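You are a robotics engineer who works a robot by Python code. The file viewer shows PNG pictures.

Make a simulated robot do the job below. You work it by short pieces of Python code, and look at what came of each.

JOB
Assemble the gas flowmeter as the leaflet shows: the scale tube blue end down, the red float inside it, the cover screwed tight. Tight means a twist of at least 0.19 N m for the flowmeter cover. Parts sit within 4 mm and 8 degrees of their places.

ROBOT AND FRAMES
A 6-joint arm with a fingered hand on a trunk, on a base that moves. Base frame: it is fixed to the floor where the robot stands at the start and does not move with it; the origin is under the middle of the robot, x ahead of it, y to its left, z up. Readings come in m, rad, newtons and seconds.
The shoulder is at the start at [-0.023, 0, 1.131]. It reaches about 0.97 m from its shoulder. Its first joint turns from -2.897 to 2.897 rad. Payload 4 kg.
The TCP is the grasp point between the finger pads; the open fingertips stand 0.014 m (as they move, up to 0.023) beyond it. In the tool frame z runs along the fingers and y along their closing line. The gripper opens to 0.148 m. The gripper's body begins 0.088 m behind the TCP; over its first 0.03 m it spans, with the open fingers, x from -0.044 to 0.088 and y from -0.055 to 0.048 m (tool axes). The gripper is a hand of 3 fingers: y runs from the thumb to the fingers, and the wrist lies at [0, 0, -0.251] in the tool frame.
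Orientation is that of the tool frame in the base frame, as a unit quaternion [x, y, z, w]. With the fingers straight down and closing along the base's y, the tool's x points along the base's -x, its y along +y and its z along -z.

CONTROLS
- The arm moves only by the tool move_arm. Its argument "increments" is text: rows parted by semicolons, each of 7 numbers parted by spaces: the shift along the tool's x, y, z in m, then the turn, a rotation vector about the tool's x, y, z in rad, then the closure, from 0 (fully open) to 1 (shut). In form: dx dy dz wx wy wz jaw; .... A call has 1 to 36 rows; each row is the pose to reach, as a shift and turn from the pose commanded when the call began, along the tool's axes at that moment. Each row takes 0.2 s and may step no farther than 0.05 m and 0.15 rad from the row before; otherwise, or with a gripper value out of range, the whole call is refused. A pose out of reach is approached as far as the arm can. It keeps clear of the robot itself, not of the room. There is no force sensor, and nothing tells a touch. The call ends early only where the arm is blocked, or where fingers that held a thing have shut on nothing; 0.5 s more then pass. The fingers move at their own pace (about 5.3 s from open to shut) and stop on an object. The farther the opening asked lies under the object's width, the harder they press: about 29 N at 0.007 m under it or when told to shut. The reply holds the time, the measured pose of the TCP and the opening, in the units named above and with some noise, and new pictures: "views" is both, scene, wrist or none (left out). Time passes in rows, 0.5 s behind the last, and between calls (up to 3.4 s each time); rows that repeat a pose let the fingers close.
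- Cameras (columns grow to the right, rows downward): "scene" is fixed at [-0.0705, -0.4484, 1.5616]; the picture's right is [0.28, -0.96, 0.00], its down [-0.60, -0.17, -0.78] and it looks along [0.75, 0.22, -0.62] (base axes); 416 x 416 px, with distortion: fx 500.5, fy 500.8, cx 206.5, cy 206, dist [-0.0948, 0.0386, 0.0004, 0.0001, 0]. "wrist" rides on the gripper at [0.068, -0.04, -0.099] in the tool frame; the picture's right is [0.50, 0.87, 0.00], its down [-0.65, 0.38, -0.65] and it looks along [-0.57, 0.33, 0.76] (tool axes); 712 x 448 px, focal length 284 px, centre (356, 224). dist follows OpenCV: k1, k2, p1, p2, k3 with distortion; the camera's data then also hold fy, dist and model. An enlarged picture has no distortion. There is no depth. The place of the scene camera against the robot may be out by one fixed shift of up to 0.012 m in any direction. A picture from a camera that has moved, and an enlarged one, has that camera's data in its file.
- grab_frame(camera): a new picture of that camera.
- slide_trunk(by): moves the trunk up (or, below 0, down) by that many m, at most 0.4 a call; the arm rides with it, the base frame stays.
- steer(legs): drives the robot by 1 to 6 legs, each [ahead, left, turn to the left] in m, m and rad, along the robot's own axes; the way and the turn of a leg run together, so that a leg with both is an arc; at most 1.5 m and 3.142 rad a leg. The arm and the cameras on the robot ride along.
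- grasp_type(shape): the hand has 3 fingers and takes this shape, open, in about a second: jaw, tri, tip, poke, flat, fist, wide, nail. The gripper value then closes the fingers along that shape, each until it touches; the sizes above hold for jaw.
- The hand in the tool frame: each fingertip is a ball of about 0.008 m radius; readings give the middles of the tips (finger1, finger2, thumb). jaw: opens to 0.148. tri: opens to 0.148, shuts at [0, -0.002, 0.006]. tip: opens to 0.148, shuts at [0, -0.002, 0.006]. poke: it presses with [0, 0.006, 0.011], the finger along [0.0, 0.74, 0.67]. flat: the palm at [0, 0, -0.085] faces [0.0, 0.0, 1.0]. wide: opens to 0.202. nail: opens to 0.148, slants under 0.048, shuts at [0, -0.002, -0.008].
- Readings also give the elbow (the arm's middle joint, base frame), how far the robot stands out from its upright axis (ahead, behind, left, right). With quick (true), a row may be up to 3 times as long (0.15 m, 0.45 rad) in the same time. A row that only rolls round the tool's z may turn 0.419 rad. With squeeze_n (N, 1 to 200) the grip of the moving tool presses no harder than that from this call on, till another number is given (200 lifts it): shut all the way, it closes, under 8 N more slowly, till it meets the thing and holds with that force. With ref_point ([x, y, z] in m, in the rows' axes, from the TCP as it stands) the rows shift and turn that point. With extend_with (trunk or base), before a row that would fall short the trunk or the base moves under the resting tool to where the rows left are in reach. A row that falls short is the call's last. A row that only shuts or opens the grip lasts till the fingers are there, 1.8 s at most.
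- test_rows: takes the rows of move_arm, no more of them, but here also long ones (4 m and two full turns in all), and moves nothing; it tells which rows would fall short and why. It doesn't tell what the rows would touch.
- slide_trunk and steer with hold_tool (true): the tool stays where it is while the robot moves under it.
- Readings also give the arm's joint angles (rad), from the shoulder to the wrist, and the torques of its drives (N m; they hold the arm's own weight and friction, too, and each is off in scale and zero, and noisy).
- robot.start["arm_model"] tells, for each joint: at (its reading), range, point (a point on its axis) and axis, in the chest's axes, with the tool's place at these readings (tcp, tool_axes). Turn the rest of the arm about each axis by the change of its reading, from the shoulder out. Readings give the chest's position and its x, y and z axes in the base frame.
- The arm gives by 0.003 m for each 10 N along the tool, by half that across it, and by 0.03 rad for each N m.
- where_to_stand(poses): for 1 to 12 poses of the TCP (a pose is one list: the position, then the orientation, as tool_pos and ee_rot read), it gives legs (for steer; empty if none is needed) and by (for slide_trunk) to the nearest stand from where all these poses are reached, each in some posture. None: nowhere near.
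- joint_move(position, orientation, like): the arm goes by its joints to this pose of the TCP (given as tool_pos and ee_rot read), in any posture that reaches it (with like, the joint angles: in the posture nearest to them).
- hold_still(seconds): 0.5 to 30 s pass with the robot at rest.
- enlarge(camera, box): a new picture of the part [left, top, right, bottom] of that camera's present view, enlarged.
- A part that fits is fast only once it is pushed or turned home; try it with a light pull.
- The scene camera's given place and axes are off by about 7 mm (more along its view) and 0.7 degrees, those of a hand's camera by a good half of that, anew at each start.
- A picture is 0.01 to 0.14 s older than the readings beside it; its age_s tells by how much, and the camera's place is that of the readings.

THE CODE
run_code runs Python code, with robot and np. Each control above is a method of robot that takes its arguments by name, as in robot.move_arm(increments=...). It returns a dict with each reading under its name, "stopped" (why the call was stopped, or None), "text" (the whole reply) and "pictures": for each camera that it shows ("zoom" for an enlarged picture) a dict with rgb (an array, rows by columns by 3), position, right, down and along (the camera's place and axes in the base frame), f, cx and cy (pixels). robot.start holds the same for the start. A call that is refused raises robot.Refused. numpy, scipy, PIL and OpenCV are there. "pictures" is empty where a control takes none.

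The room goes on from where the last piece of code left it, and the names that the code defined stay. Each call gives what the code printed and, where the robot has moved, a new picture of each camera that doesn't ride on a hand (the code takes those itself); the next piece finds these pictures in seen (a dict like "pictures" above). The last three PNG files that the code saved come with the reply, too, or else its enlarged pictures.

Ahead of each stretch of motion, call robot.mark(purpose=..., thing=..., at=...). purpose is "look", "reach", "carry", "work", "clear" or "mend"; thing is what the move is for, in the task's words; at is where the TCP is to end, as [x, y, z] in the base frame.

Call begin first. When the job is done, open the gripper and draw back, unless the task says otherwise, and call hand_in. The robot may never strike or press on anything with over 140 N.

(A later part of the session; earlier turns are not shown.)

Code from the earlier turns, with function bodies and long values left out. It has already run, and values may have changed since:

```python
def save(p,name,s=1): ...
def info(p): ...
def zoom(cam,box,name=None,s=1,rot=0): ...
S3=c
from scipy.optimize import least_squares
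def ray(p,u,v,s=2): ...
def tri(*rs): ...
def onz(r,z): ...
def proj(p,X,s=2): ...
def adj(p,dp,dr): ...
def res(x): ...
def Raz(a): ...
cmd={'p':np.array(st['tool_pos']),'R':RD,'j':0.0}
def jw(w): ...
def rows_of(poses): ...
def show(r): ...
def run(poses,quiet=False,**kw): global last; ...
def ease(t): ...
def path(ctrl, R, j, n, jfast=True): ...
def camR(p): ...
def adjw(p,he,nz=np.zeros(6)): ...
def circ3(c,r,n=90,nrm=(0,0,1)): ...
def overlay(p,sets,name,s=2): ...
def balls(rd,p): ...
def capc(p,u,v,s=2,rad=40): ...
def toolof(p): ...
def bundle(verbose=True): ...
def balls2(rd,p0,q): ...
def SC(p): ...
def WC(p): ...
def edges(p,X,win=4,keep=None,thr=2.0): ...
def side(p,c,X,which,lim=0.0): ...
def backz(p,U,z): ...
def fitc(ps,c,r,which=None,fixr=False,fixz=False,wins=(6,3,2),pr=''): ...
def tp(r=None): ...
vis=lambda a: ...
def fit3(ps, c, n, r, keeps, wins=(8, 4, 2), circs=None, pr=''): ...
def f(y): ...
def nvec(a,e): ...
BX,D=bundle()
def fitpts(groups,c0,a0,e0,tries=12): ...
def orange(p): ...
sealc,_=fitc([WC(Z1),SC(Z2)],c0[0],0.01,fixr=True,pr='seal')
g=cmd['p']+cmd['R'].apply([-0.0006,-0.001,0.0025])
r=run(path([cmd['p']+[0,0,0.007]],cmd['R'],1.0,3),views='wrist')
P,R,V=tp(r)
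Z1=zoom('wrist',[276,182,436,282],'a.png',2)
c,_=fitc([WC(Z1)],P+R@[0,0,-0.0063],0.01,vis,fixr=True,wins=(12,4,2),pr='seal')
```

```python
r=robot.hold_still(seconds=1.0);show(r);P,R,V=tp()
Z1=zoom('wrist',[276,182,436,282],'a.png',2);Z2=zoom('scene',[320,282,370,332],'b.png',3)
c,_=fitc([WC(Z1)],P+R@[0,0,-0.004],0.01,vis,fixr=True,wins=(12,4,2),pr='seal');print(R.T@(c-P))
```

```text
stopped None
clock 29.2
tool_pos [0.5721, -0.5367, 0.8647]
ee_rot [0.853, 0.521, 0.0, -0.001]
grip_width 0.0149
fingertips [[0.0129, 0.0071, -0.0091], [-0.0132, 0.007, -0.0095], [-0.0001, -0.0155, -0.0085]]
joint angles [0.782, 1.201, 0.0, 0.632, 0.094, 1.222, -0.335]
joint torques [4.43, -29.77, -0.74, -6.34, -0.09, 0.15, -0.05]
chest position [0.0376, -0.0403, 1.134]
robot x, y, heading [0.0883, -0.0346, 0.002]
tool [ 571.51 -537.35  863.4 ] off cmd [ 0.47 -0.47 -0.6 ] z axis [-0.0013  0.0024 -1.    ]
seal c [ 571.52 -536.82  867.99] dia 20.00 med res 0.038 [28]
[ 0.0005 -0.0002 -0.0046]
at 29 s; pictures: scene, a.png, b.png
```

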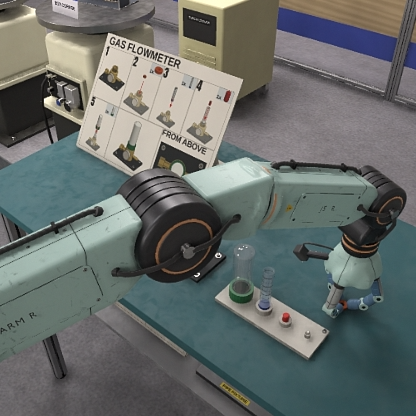

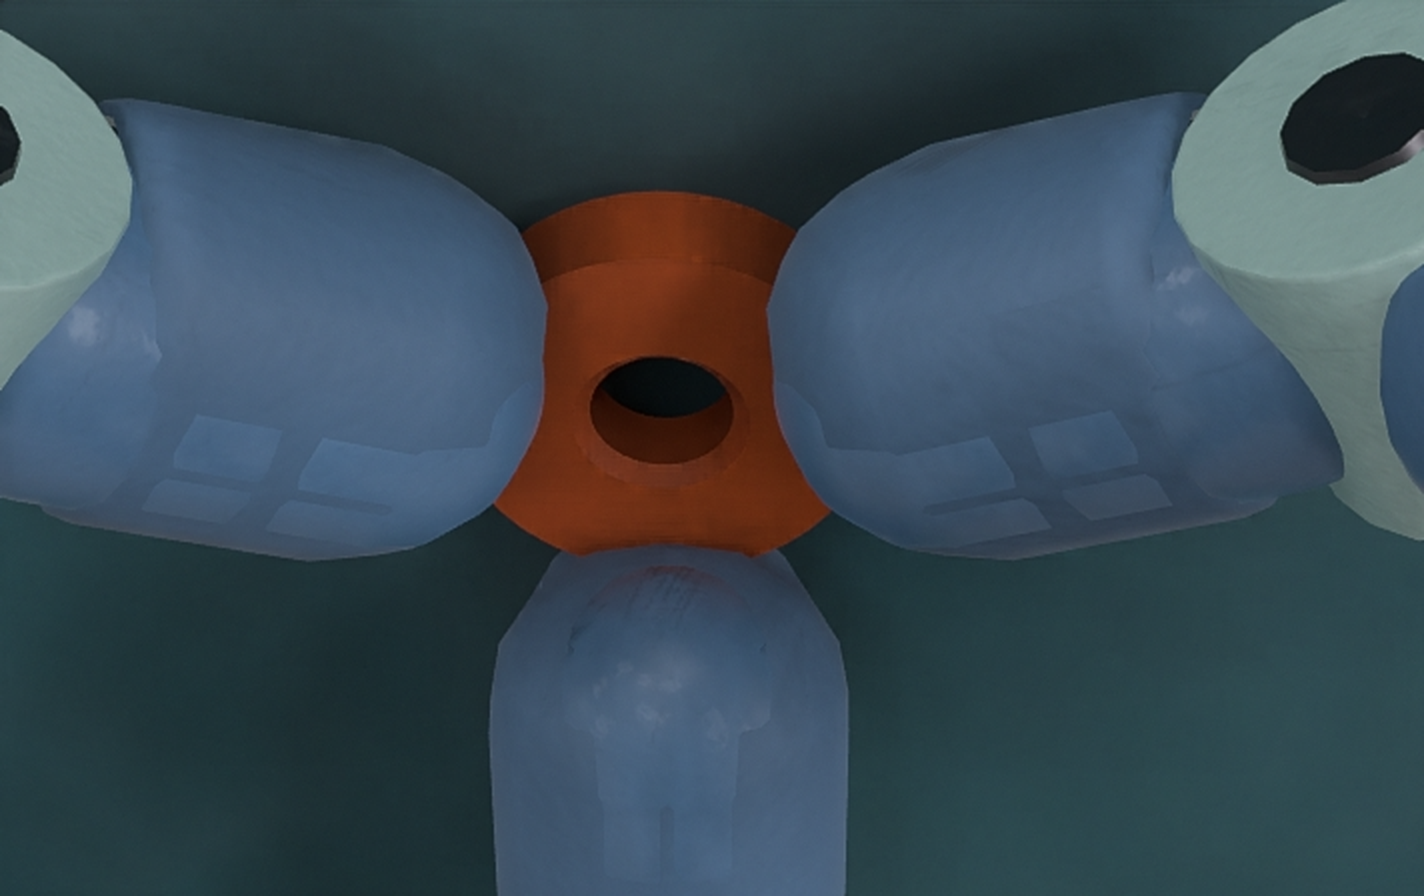

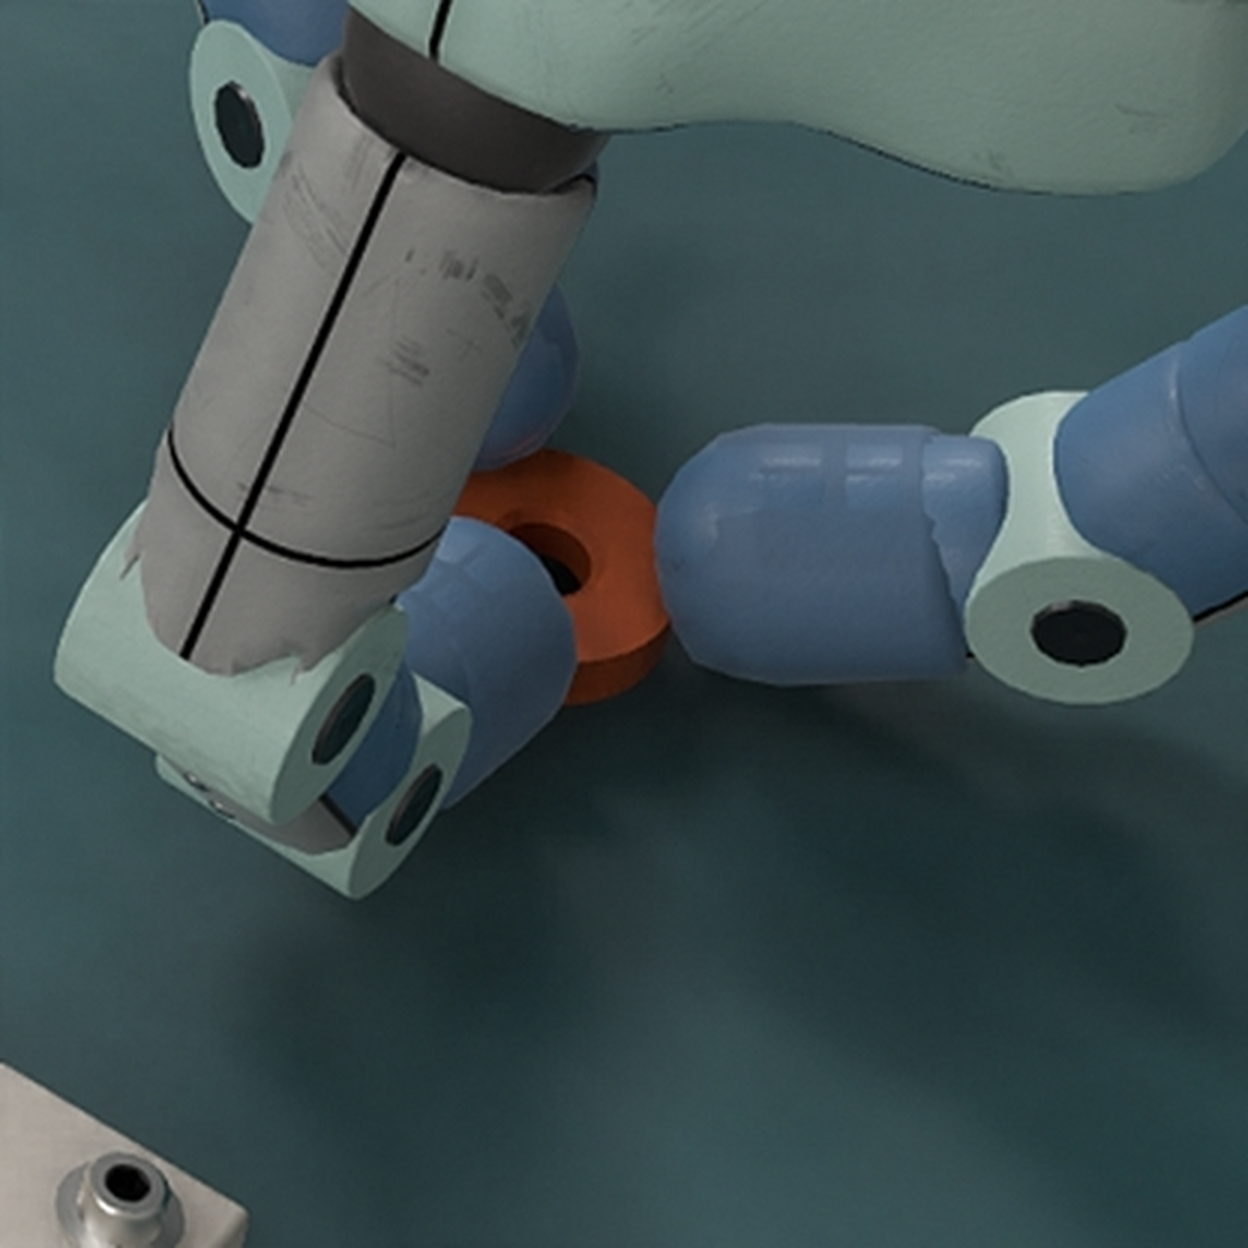

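```python
robot.mark(purpose='carry',thing='orange seal',at=[0.622,-0.2226,0.935])
p=cmd['p']
ps=path([p+[0,0,0.12],[0.60,-0.46,1.05],[0.655,-0.33,1.04],[0.622,-0.2226,1.03],[0.6215,-0.2226,0.946]],Raz(82),1.0,24)
print(np.array([q[0] for q in ps]))
t=robot.test_rows(increments=rows_of(ps))['text'];print(t)
if 'would fall short' not in t:
    r=run(ps,views='wrist');P,R,V=tp(r)
    Z1=zoom('wrist',[266,160,446,273],'a.png',2);Z2=zoom('scene',[155,195,215,255],'b.png',3)
```

```text
[[ 0.571  -0.5369  0.867 ]
 [ 0.5711 -0.5366  0.8756]
 [ 0.5716 -0.5355  0.8888]
 [ 0.5726 -0.5328  0.9054]
 [ 0.5746 -0.5276  0.9242]
 [ 0.5777 -0.5192  0.944 ]
 [ 0.5822 -0.5069  0.9634]
 [ 0.5879 -0.4905  0.9813]
 [ 0.5946 -0.4699  0.9969]
 [ 0.6019 -0.4456  1.0095]
 [ 0.6092 -0.4184  1.0187]
 [ 0.6159 -0.3893  1.0244]
 [ 0.6213 -0.3596  1.0266]
 [ 0.6252 -0.3307  1.0255]
 [ 0.6273 -0.3039  1.0215]
 [ 0.6279 -0.2803  1.0149]
 [ 0.6272 -0.2607  1.0063]
 [ 0.6259 -0.2456  0.996 ]
 [ 0.6243 -0.2349  0.9847]
 [ 0.623  -0.2281  0.9733]
 [ 0.6221 -0.2245  0.9627]
 [ 0.6217 -0.223   0.954 ]
 [ 0.6215 -0.2226  0.9481]
 [ 0.6215 -0.2226  0.946 ]]
every row is in reach
fingertips at the last pose, as now bent (base frame): [[0.636, -0.217, 0.956], [0.62, -0.237, 0.956], [0.611, -0.213, 0.955]]
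stopped None
clock 34.3
tool_pos [0.6234, -0.2228, 0.9474]
ee_rot [0.9, 0.437, 0.0, -0.001]
grip_width 0.0147
fingertips [[0.0127, 0.0057, -0.0075], [-0.0132, 0.0073, -0.0082], [0.0002, -0.0151, -0.0091]]
joint angles [0.325, 0.644, 0.0, 1.452, 0.052, 0.929, 0.314]
joint torques [2.63, -24.31, -0.9, -5.55, -0.12, 0.11, -0.06]
chest position [0.0376, -0.0403, 1.134]
robot x, y, heading [0.0883, -0.0346, 0.002]
err mm [ 1.9 -0.2  1.4] rot [ 0.0018  0.0009 -0.0035] None
tool [ 624.17 -223.01  945.54] off cmd [ 2.67 -0.41 -0.46] z axis [-0.0021  0.0036 -1.    ]
at 34 s; pictures: scene, a.png, b.png
```

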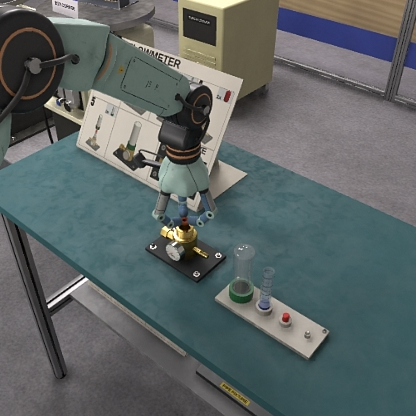

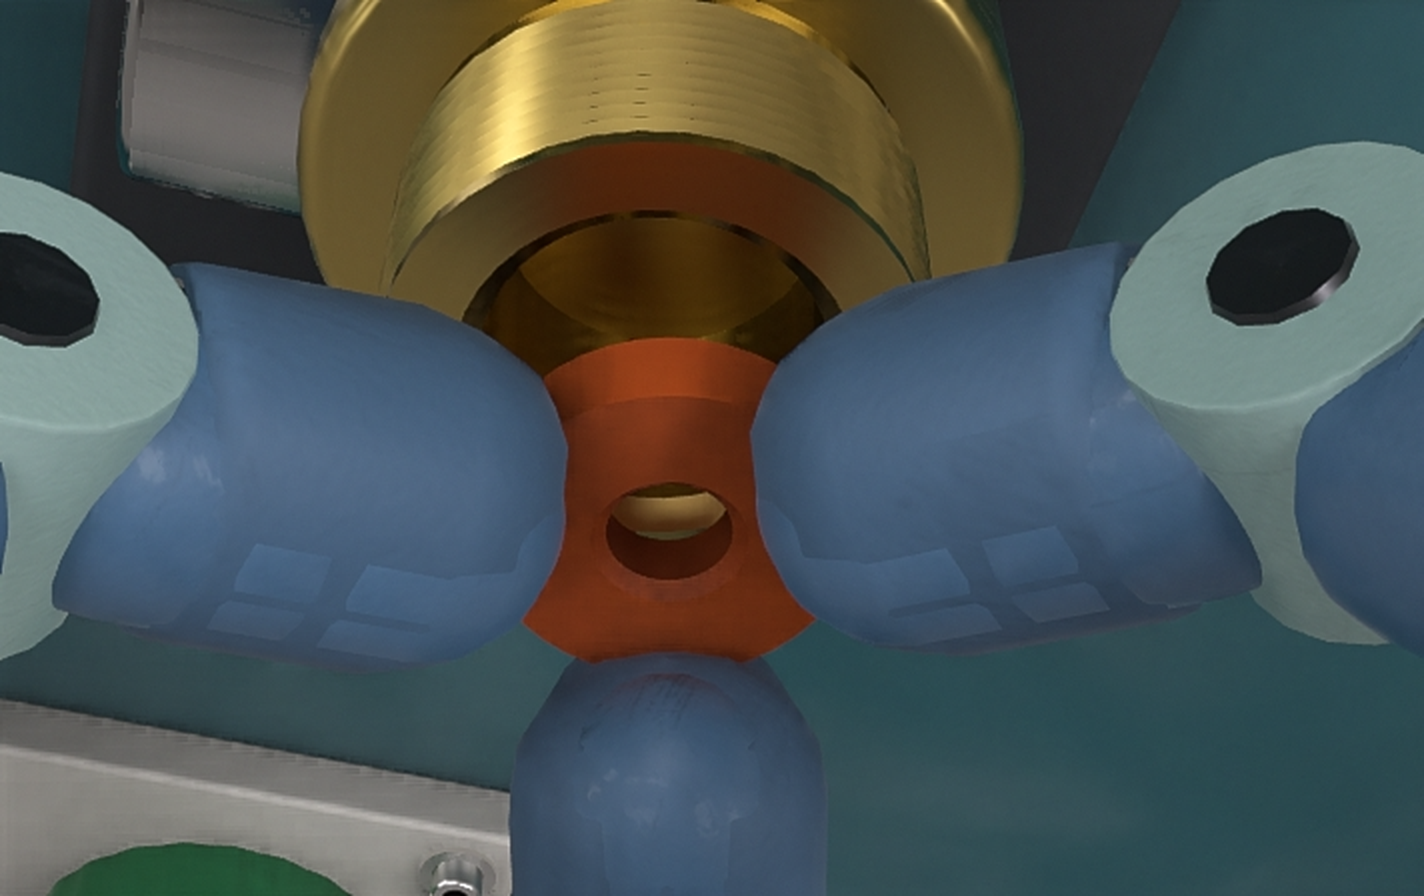

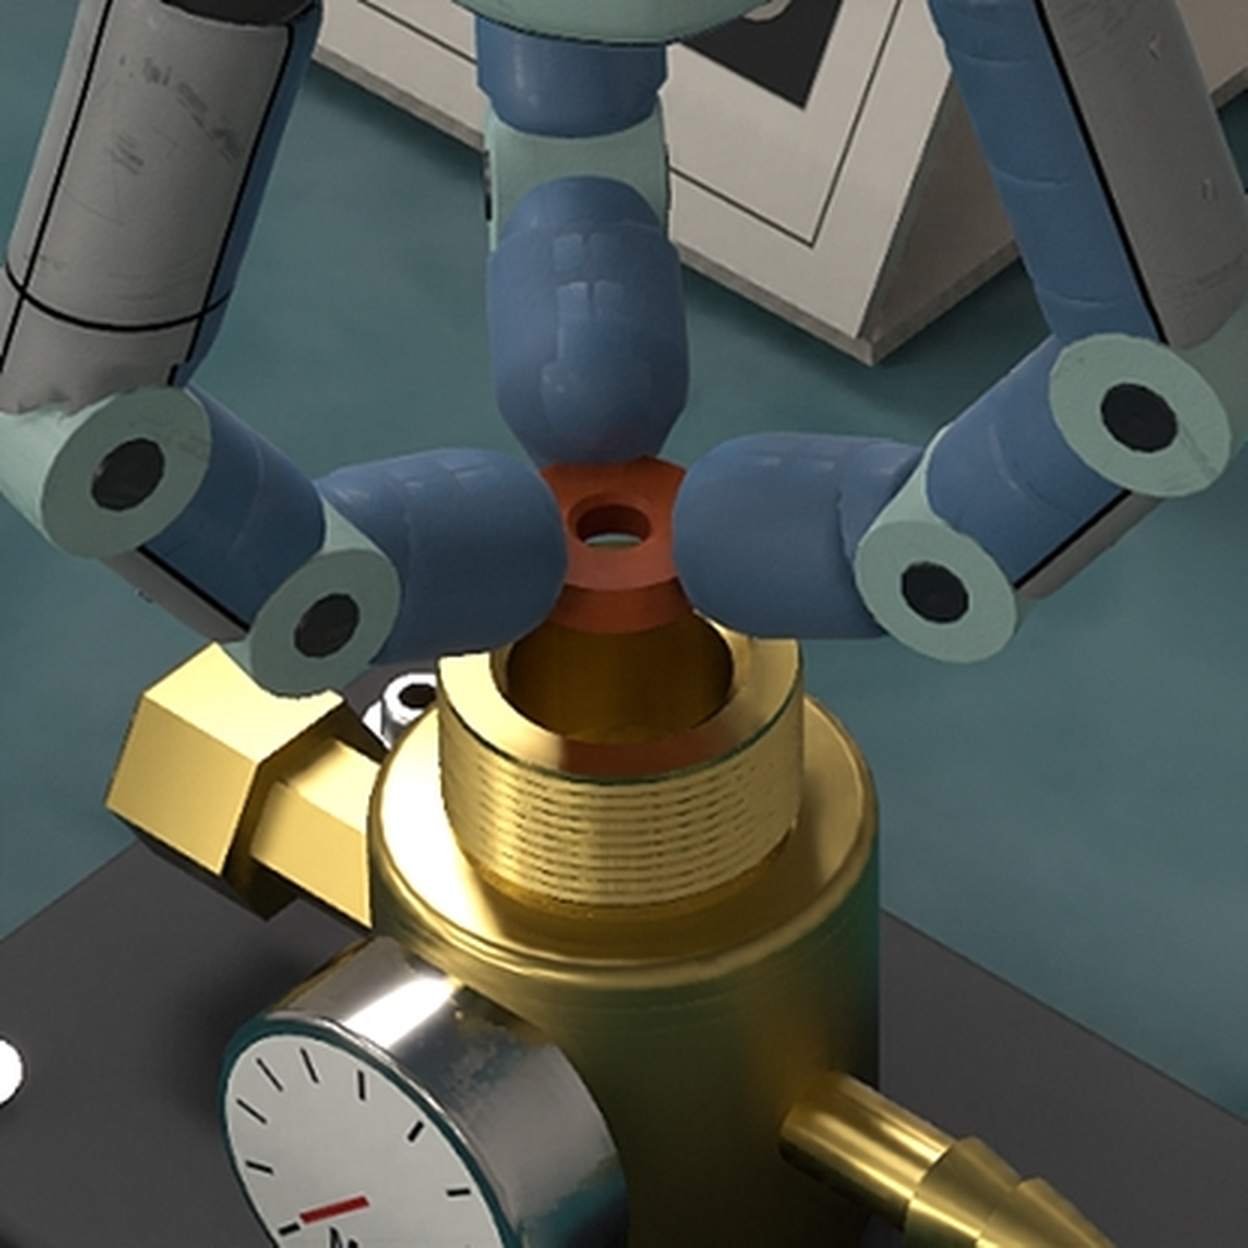

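```python
def cray(q,c,r,which,wins=(8,4,2),pr='',fixr=True):
    c,rr=fitc([q],c,r,which,fixr=fixr,fixz=True,wins=wins,pr=pr);d=c-q['position'];return (q['position'],d/np.linalg.norm(d)),c
qa,qb=WC(Z1),SC(Z2)
RB_s,cb=cray(SC(S3),D['bore'],0.012,None,pr='bore scene')
rb_w,cw=cray(qa,onz(ray(qa,654,352),0.9347),0.012,lambda a:abs(a)<75,wins=(5,3,2),pr='bore wrist')
bore,e=tri(RB_s,rb_w);print('bore',bore,e)
rs_w,sw=cray(qa,onz(ray(qa,670,538),0.950),0.01,vis,pr='seal wrist')
rs_s,ss_=cray(qb,onz(ray(qb,612,522,3),0.950),0.01,vis,wins=(3,2),pr='seal scene')
seal,e=tri(rs_w,rs_s);print('seal',seal,e,'seal-bore mm',(seal-bore)*1000,'in tool',R.T@(seal-P))
overlay(qa,[circ3(cw,.012),circ3(cw,.0165),circ3(sw,.01),circ3(sw-[0,0,.005],.01),circ3(cw-[0,0,.016],.0105),circ3(cw-[0,0,.014],.0105)],'a.png')
overlay(qb,[circ3(cb,.012),circ3(cb,.0165),circ3(ss_,.01),circ3(ss_-[0,0,.005],.01)],'b.png',3)
```

```text
bore scene c [ 621.92 -222.61  934.68] dia 24.00 med res 0.050 [120]
bore wrist c [ 626.92 -210.69  934.7 ] dia 24.00 med res 0.031 [26]
bore [ 0.6276 -0.2183  0.9269] [0.0027, 0.0027]
seal wrist c [ 624.13 -222.12  950.  ] dia 20.00 med res 0.037 [31]
seal scene c [ 623.71 -221.68  950.  ] dia 20.00 med res 0.048 [26]
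seal [ 0.624  -0.2218  0.95  ] [0.0003, 0.0003] seal-bore mm [-3.5893 -3.5415 23.1569] in tool [ 0.0008 -0.0009 -0.0045]
at 34 s; pictures: a.png, b.png
```

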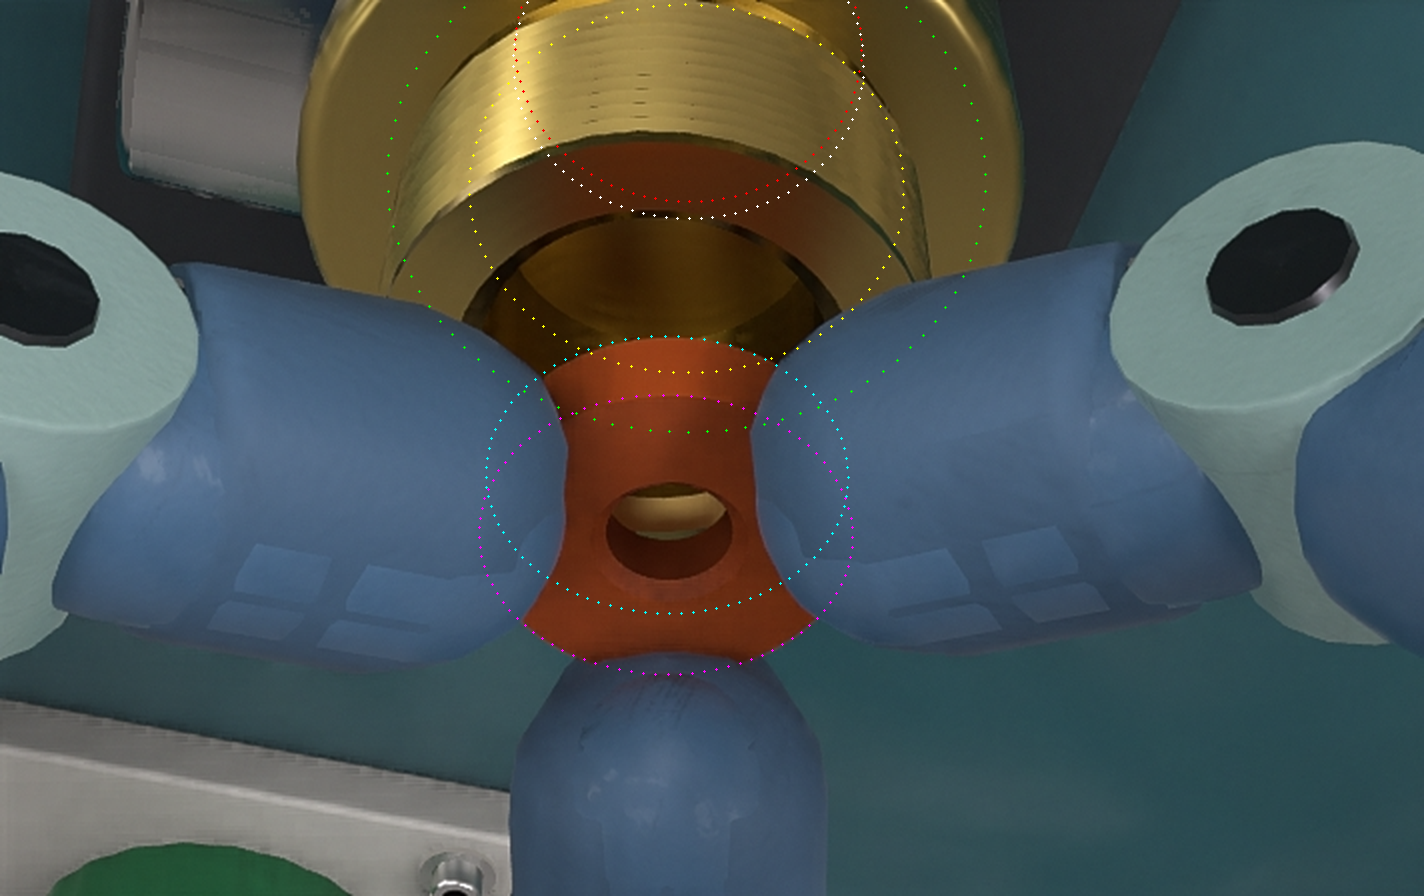

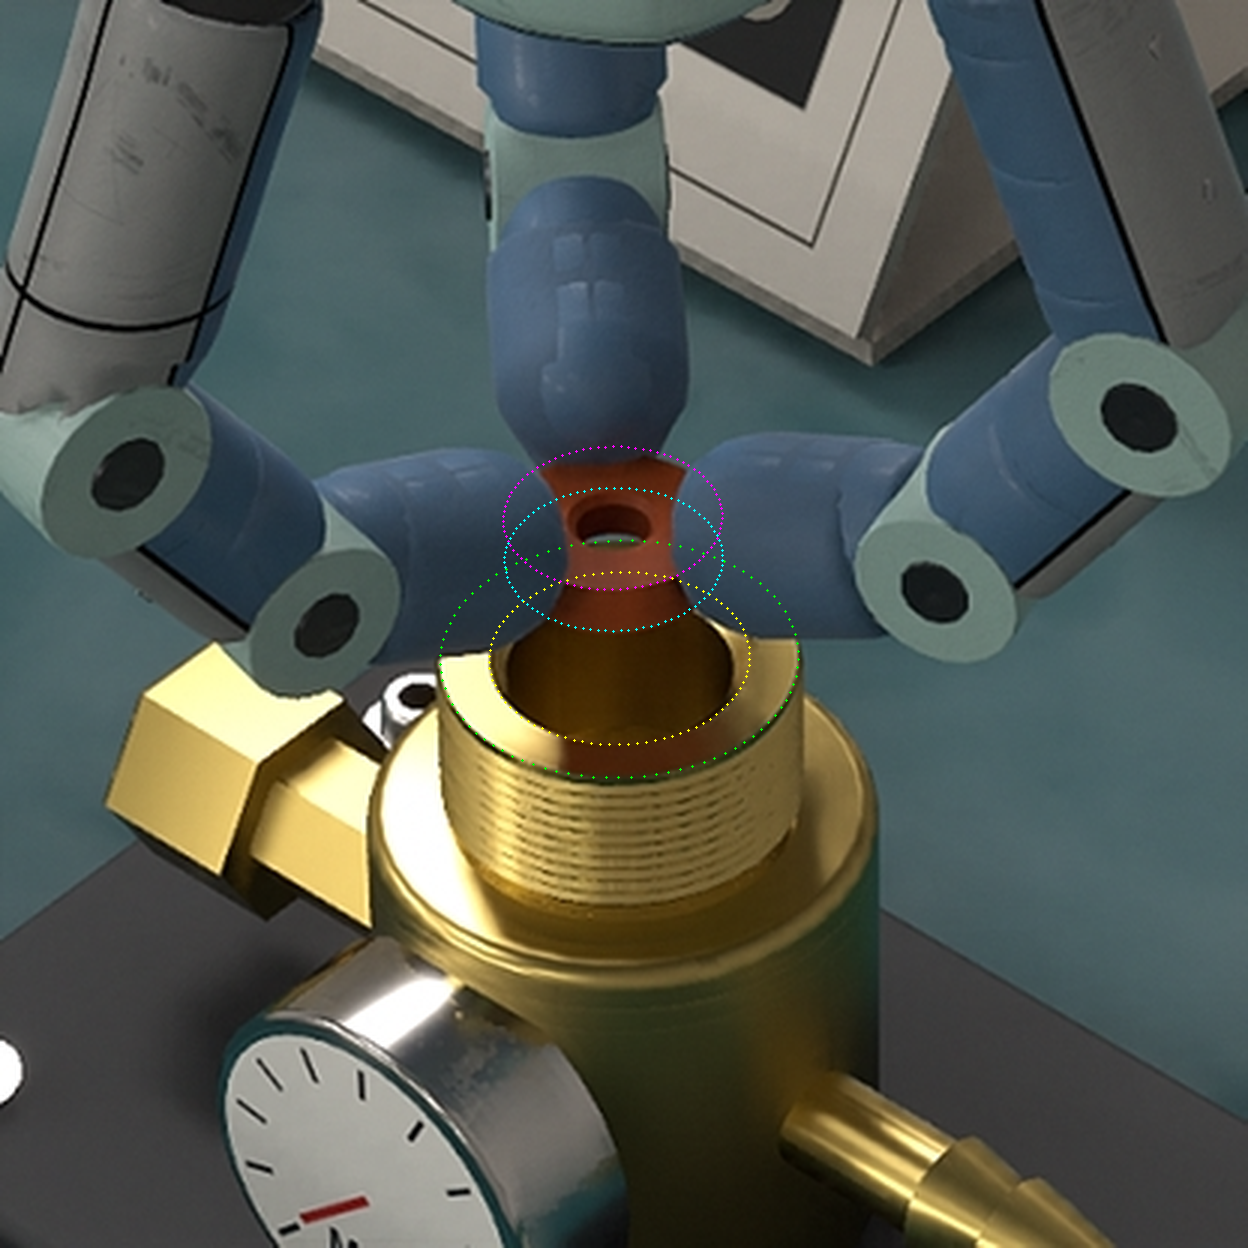

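```python
def fitc(ps,c,r,which=None,fixr=False,fixz=False,wins=(6,3,2),pr='',thr=2.0):
    x=np.r_[c,r].astype(float)
    ws=which if isinstance(which,list) else [which]*len(ps)
    for win in wins:
        X=circ3(x[:3],x[3],160);Es=[edges(p,X,win,side(p,x[:3],X,wh),thr) for p,wh in zip(ps,ws)]
        fr=[0,1]+([] if fixz else [2])+([] if fixr else [3])
        def g(z):
            y=x.copy();y[fr]+=z/1000
            return np.concatenate([np.linalg.norm(backz(p,U,y[2])[:,:2]-y[:2],axis=1)-y[3] for p,U in zip(ps,Es)])*1000
        s=least_squares(g,np.zeros(len(fr)),loss='soft_l1',f_scale=0.1)
        s=least_squares(g,s.x,loss='cauchy',f_scale=0.08);x[fr]+=s.x/1000
    print(pr,'c',np.round(x[:3]*1000,2),'dia %.2f'%(x[3]*2000),'med res %.3f'%np.median(np.abs(s.fun)),[len(e) for e in Es])
    return x[:3],x[3]
rb_w,cw=cray(qa,onz(ray(qa,654,358),0.9347),0.012,lambda a:abs(a)<70,wins=(5,3,2),pr='bore wrist')
cray(qa,cw,0.0165,lambda a:abs(a)<70,wins=(3,2),pr='rim wrist')
bore,e=tri(RB_s,rb_w);print('bore',bore,e)
print('seal-bore mm',(seal-bore)*1000, 'wrist only',(onz(rs_w,seal[2])-onz(rb_w,bore[2]))*1000,'scene only',(onz(rs_s,seal[2])-onz(RB_s,bore[2]))*1000)
overlay(qa,[circ3(cw,.012),circ3(cw,.0165),circ3(sw,.01),circ3(sw-[0,0,.005],.01),circ3(cw-[0,0,.016],.0105),circ3(cw-[0,0,.014],.0105)],'a.png')
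```

```text
numpy/_core/fromnumeric.py:3860: RuntimeWarning: Mean of empty slice.
  return _methods._mean(a, axis=axis, dtype=dtype,
numpy/_core/_methods.py:144: RuntimeWarning: invalid value encountered in scalar divide
  ret = ret.dtype.type(ret / rcount)
bore wrist c [ 623.35 -221.18  934.7 ] dia 24.00 med res nan [0]
rim wrist c [ 623.39 -221.45  934.7 ] dia 33.00 med res 0.029 [44]
bore [ 0.6232 -0.2221  0.9335] [0.0, 0.0]
seal-bore mm [ 0.7887  0.3295 16.5754] wrist only [ 0.9599  0.0143 16.5754] scene only [ 0.4438  0.473  16.5754]
at 34 s; pictures: a.png
```

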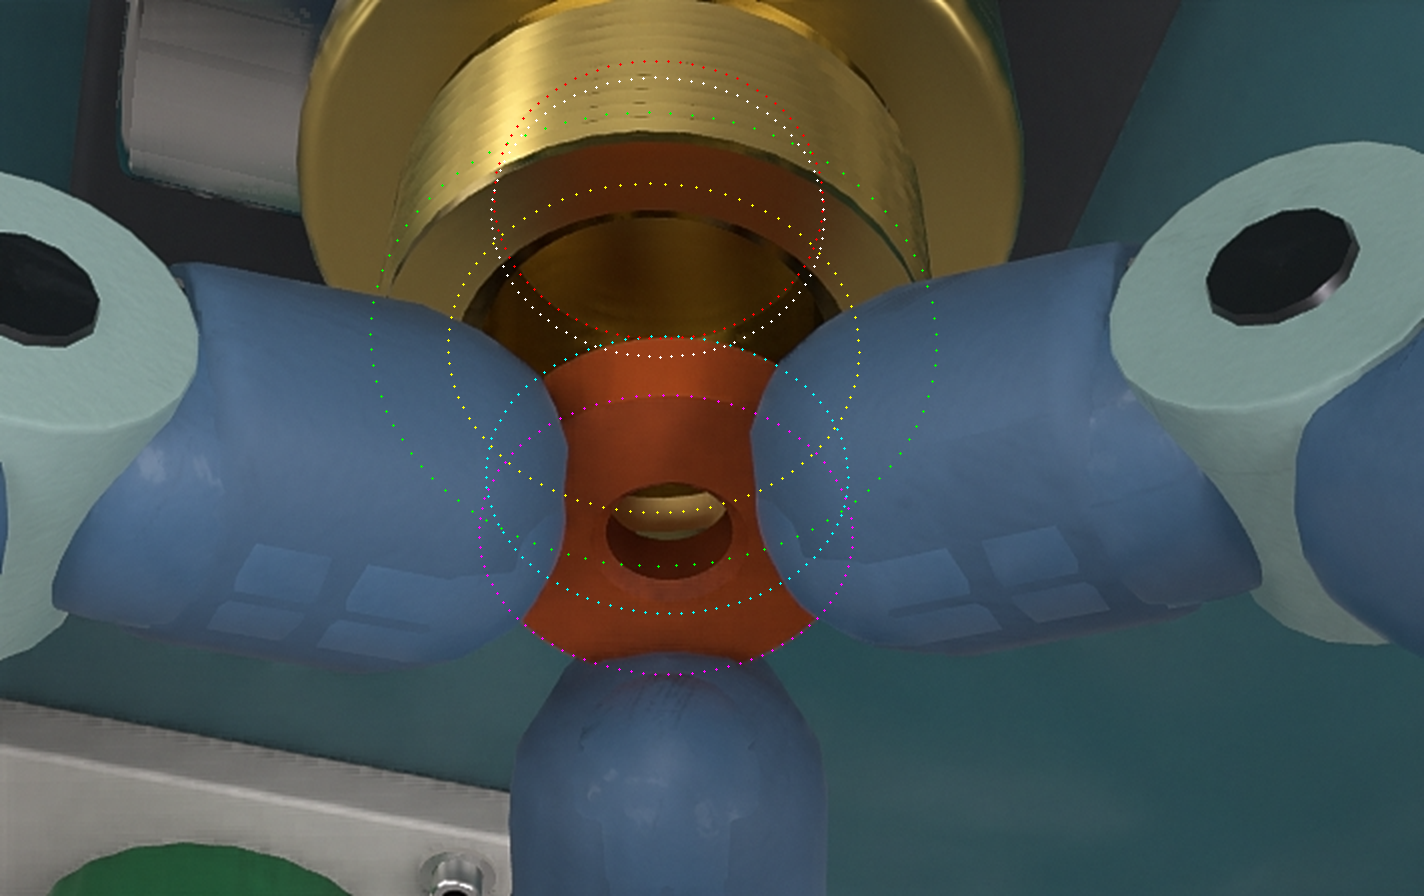

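```python
rb_w,cw=cray(qa,onz(ray(qa,653,382),0.9347),0.012,lambda a:abs(a)<70,wins=(5,3,2),pr='bore wrist')
cray(qa,cw,0.0165,lambda a:abs(a)<70,wins=(2,2),pr='rim wrist')
bore,e=tri(RB_s,rb_w);print('bore',bore,e)
print('seal-bore mm',(seal-bore)*1000, 'wrist only',(onz(rs_w,seal[2])-onz(rb_w,bore[2]))*1000,'scene only',(onz(rs_s,seal[2])-onz(RB_s,bore[2]))*1000)
overlay(qa,[circ3(cw,.012),circ3(cw,.0165),circ3(sw,.01),circ3(sw-[0,0,.005],.01),circ3(cw-[0,0,.018],.0105)],'a.png')
```

```text
bore wrist c [ 623.14 -222.93  934.7 ] dia 24.00 med res 0.021 [59]
rim wrist c [ 623.07 -223.01  934.7 ] dia 33.00 med res 0.029 [52]
bore [ 0.6228 -0.2227  0.9343] [0.0005, 0.0005]
seal-bore mm [ 1.1712  0.9161 15.7002] wrist only [ 1.052   1.1144 15.7002] scene only [ 1.3816  0.7909 15.7002]
at 34 s; pictures: a.png
```

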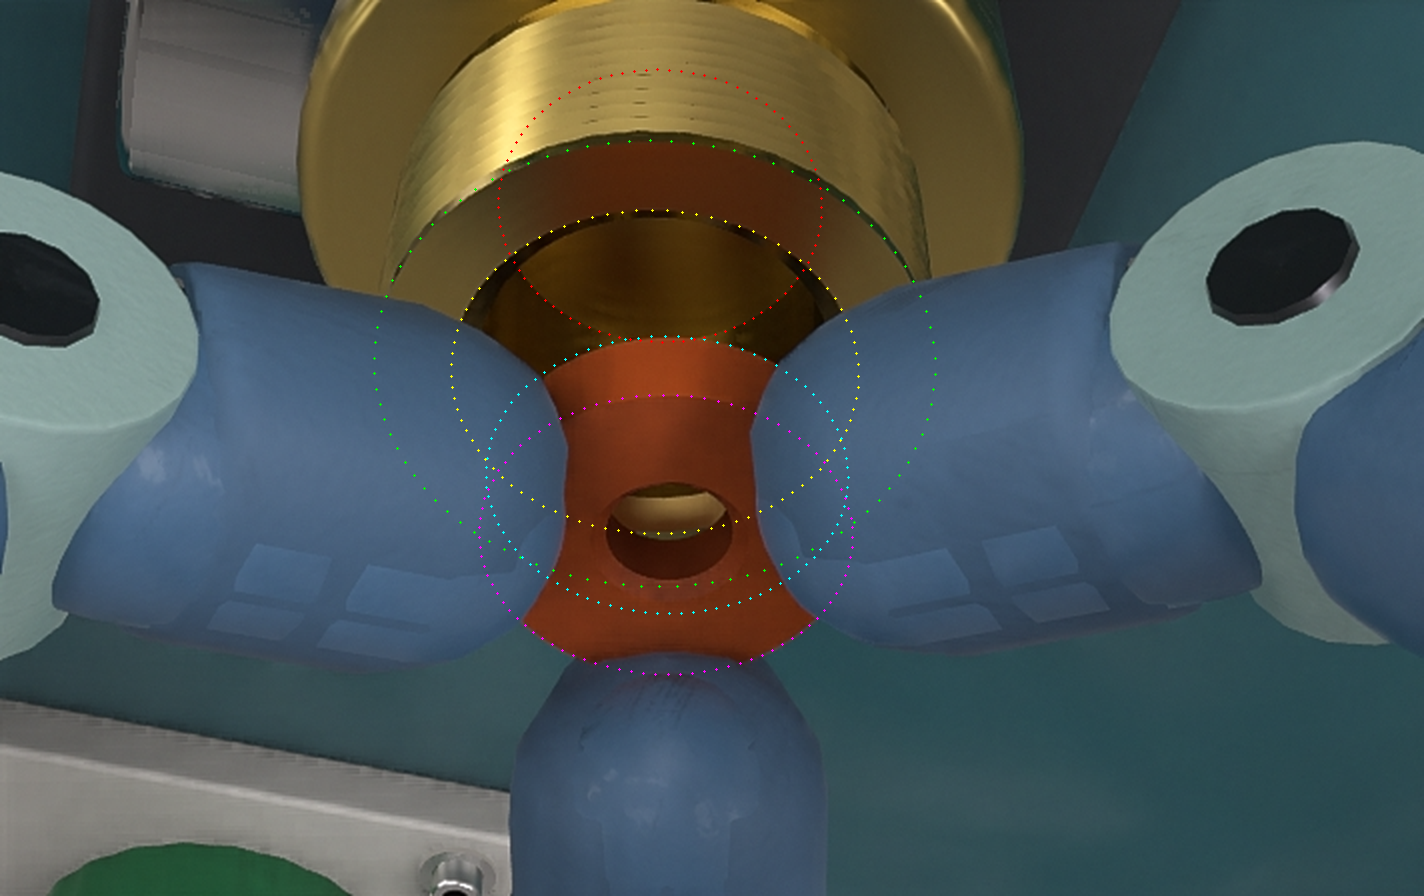

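```python
seal_t=R.T@(seal-P)
g=cmd['p']+[-0.00115,-0.0009,-0.0118]
r=run(path([g+[0,0,0.006],g],cmd['R'],1.0,5),views='wrist');P,R,V=tp(r)
def meas_seal():
    global Z1,Z2,qa,qb,seal,bore_n
    Z1=zoom('wrist',[266,160,446,273]);Z2=zoom('scene',[155,195,215,255]);qa,qb=WC(Z1),SC(Z2)
    rb_w,cw=cray(qa,bore,0.012,lambda a:abs(a)<32,wins=(12,4,2),pr='bore wrist')
    rs_w,sw=cray(qa,P+R@seal_t,0.01,vis,pr='seal wrist')
    rs_s,ss_=cray(qb,P+R@seal_t,0.01,vis,wins=(4,2),pr='seal scene')
    seal,e=tri(rs_w,rs_s);bore_n,e2=tri(RB_s,rb_w);print(e,e2,'seal-bore',(seal-bore_n)*1000)
    overlay(qa,[circ3(cw,.012),circ3(cw,.0165),circ3(sw,.01),circ3(sw-[0,0,.005],.01)],'a.png')
    overlay(qb,[circ3(cb,.012),circ3(cb,.0165),circ3(ss_,.01),circ3(ss_-[0,0,.005],.01)],'b.png',3)
meas_seal()
```

```text
stopped None
clock 35.7
tool_pos [0.6219, -0.224, 0.9362]
ee_rot [0.9, 0.437, 0.0, -0.001]
grip_width 0.0148
fingertips [[0.0122, 0.0073, -0.0088], [-0.0132, 0.0073, -0.0082], [0.0002, -0.0151, -0.0091]]
joint angles [0.328, 0.658, 0.0, 1.463, 0.054, 0.906, 0.309]
joint torques [2.86, -23.69, -0.92, -5.19, -0.06, 0.06, -0.11]
chest position [0.0376, -0.0403, 1.134]
robot x, y, heading [0.0883, -0.0346, 0.002]
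err mm [ 1.55 -0.5   2.  ] rot [ 0.0018  0.0009 -0.0035] None
tool [ 622.48 -224.64  935.05] off cmd [ 2.13 -1.14  0.85] z axis [-0.0028  0.0036 -1.    ]
bore wrist c [ 622.76 -223.15  934.33] dia 24.00 med res 0.010 [29]
seal wrist c [ 622.39 -223.66  939.54] dia 20.00 med res 0.039 [27]
seal scene c [ 622.31 -224.03  939.54] dia 20.00 med res 0.124 [40]
[0.0001, 0.0001] [0.0004, 0.0004] seal-bore [-0.1574 -1.2218  4.9081]
at 36 s; pictures: scene, a.png, b.png
```

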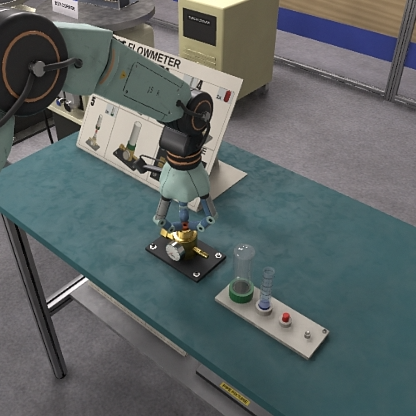

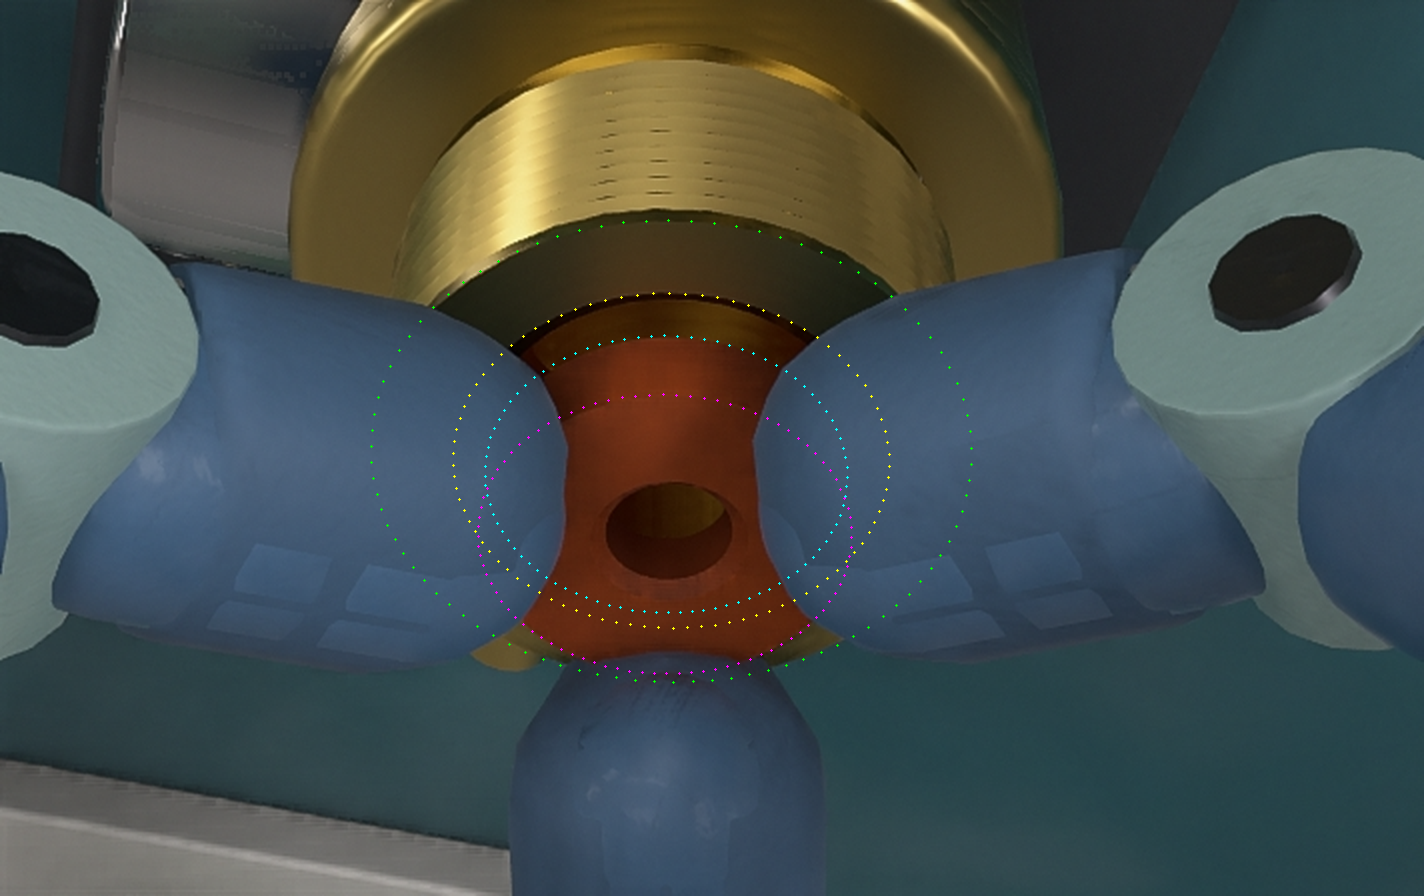

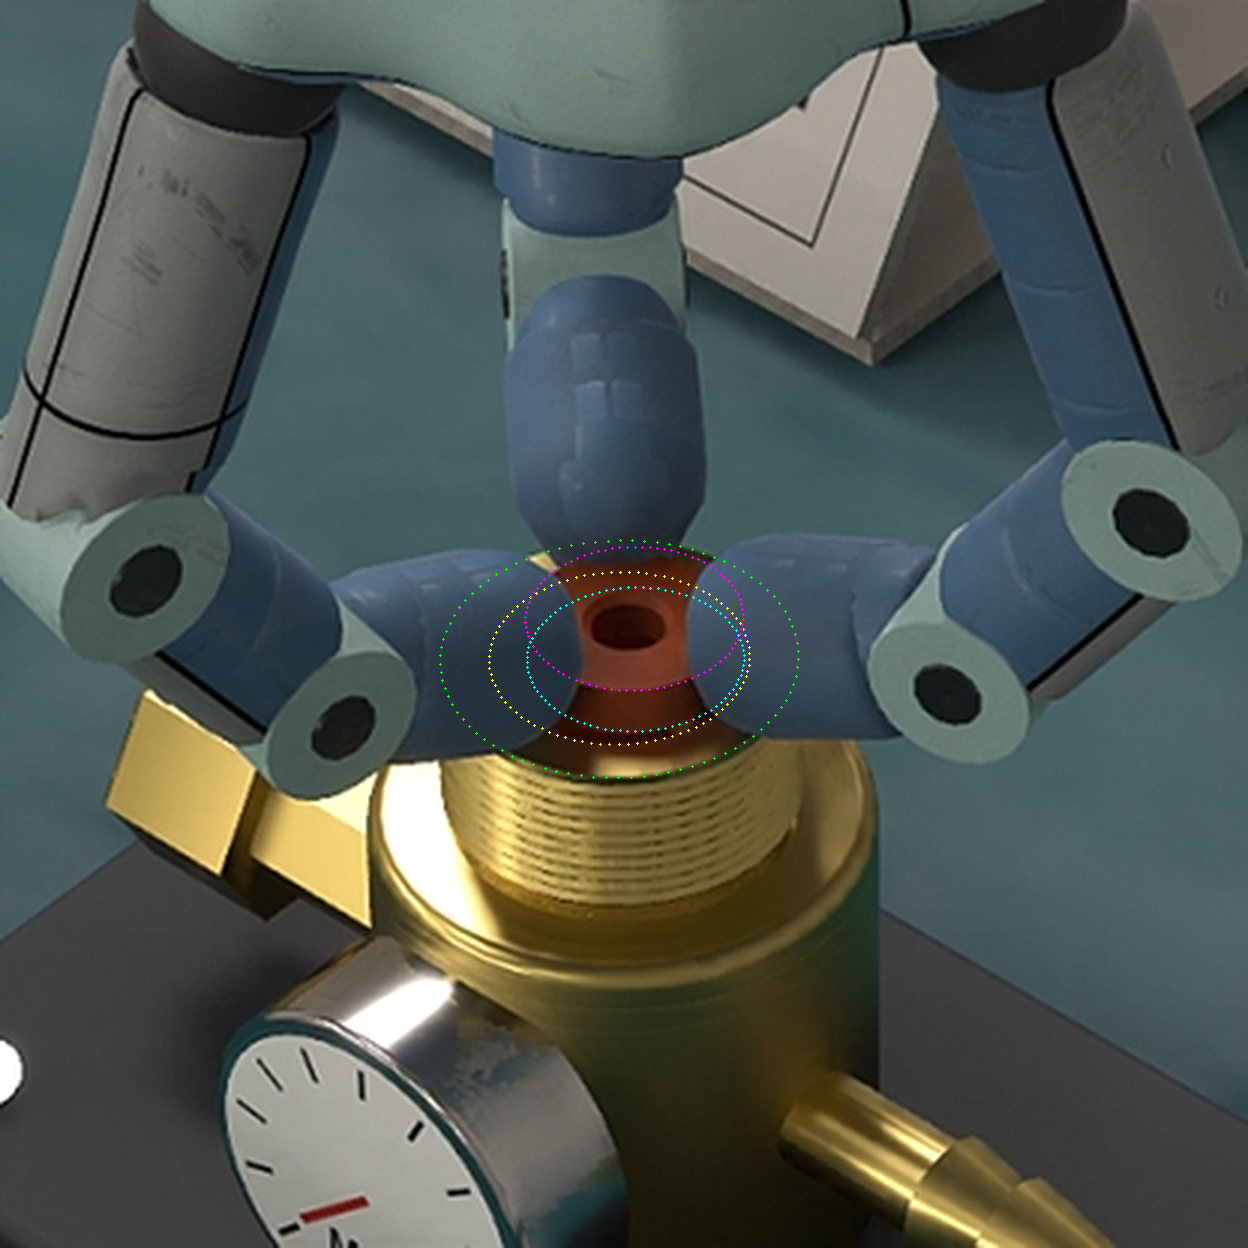

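```python
g=cmd['p']+[0.0001,0.0007,-0.0002]
r=run([(g,cmd['R'],1.0)],views='wrist');P,R,V=tp(r)
meas_seal()
```

```text
stopped None
clock 36.0
tool_pos [0.6218, -0.224, 0.936]
ee_rot [0.9, 0.437, 0.0, -0.001]
grip_width 0.0148
fingertips [[0.0122, 0.0073, -0.0088], [-0.0132, 0.0073, -0.0082], [0.0002, -0.0151, -0.0091]]
joint angles [0.328, 0.658, 0.0, 1.463, 0.054, 0.906, 0.309]
joint torques [2.75, -24.5, -0.96, -5.52, -0.09, 0.17, -0.07]
chest position [0.0376, -0.0403, 1.134]
robot x, y, heading [0.0883, -0.0346, 0.002]
err mm [ 1.35 -1.2   2.  ] rot [ 0.0018  0.0009 -0.0035] None
tool [ 622.36 -224.74  934.95] off cmd [ 1.91 -1.94  0.95] z axis [-0.003   0.0036 -1.    ]
bore wrist c [ 622.66 -223.28  934.33] dia 24.00 med res 0.013 [29]
seal wrist c [ 622.27 -223.75  939.44] dia 20.00 med res 0.033 [29]
seal scene c [ 622.06 -223.62  939.44] dia 20.00 med res 0.036 [38]
[0.0001, 0.0001] [0.0004, 0.0004] seal-bore [-0.2673 -0.9317  4.8759]
at 36 s; pictures: scene, a.png, b.png
```

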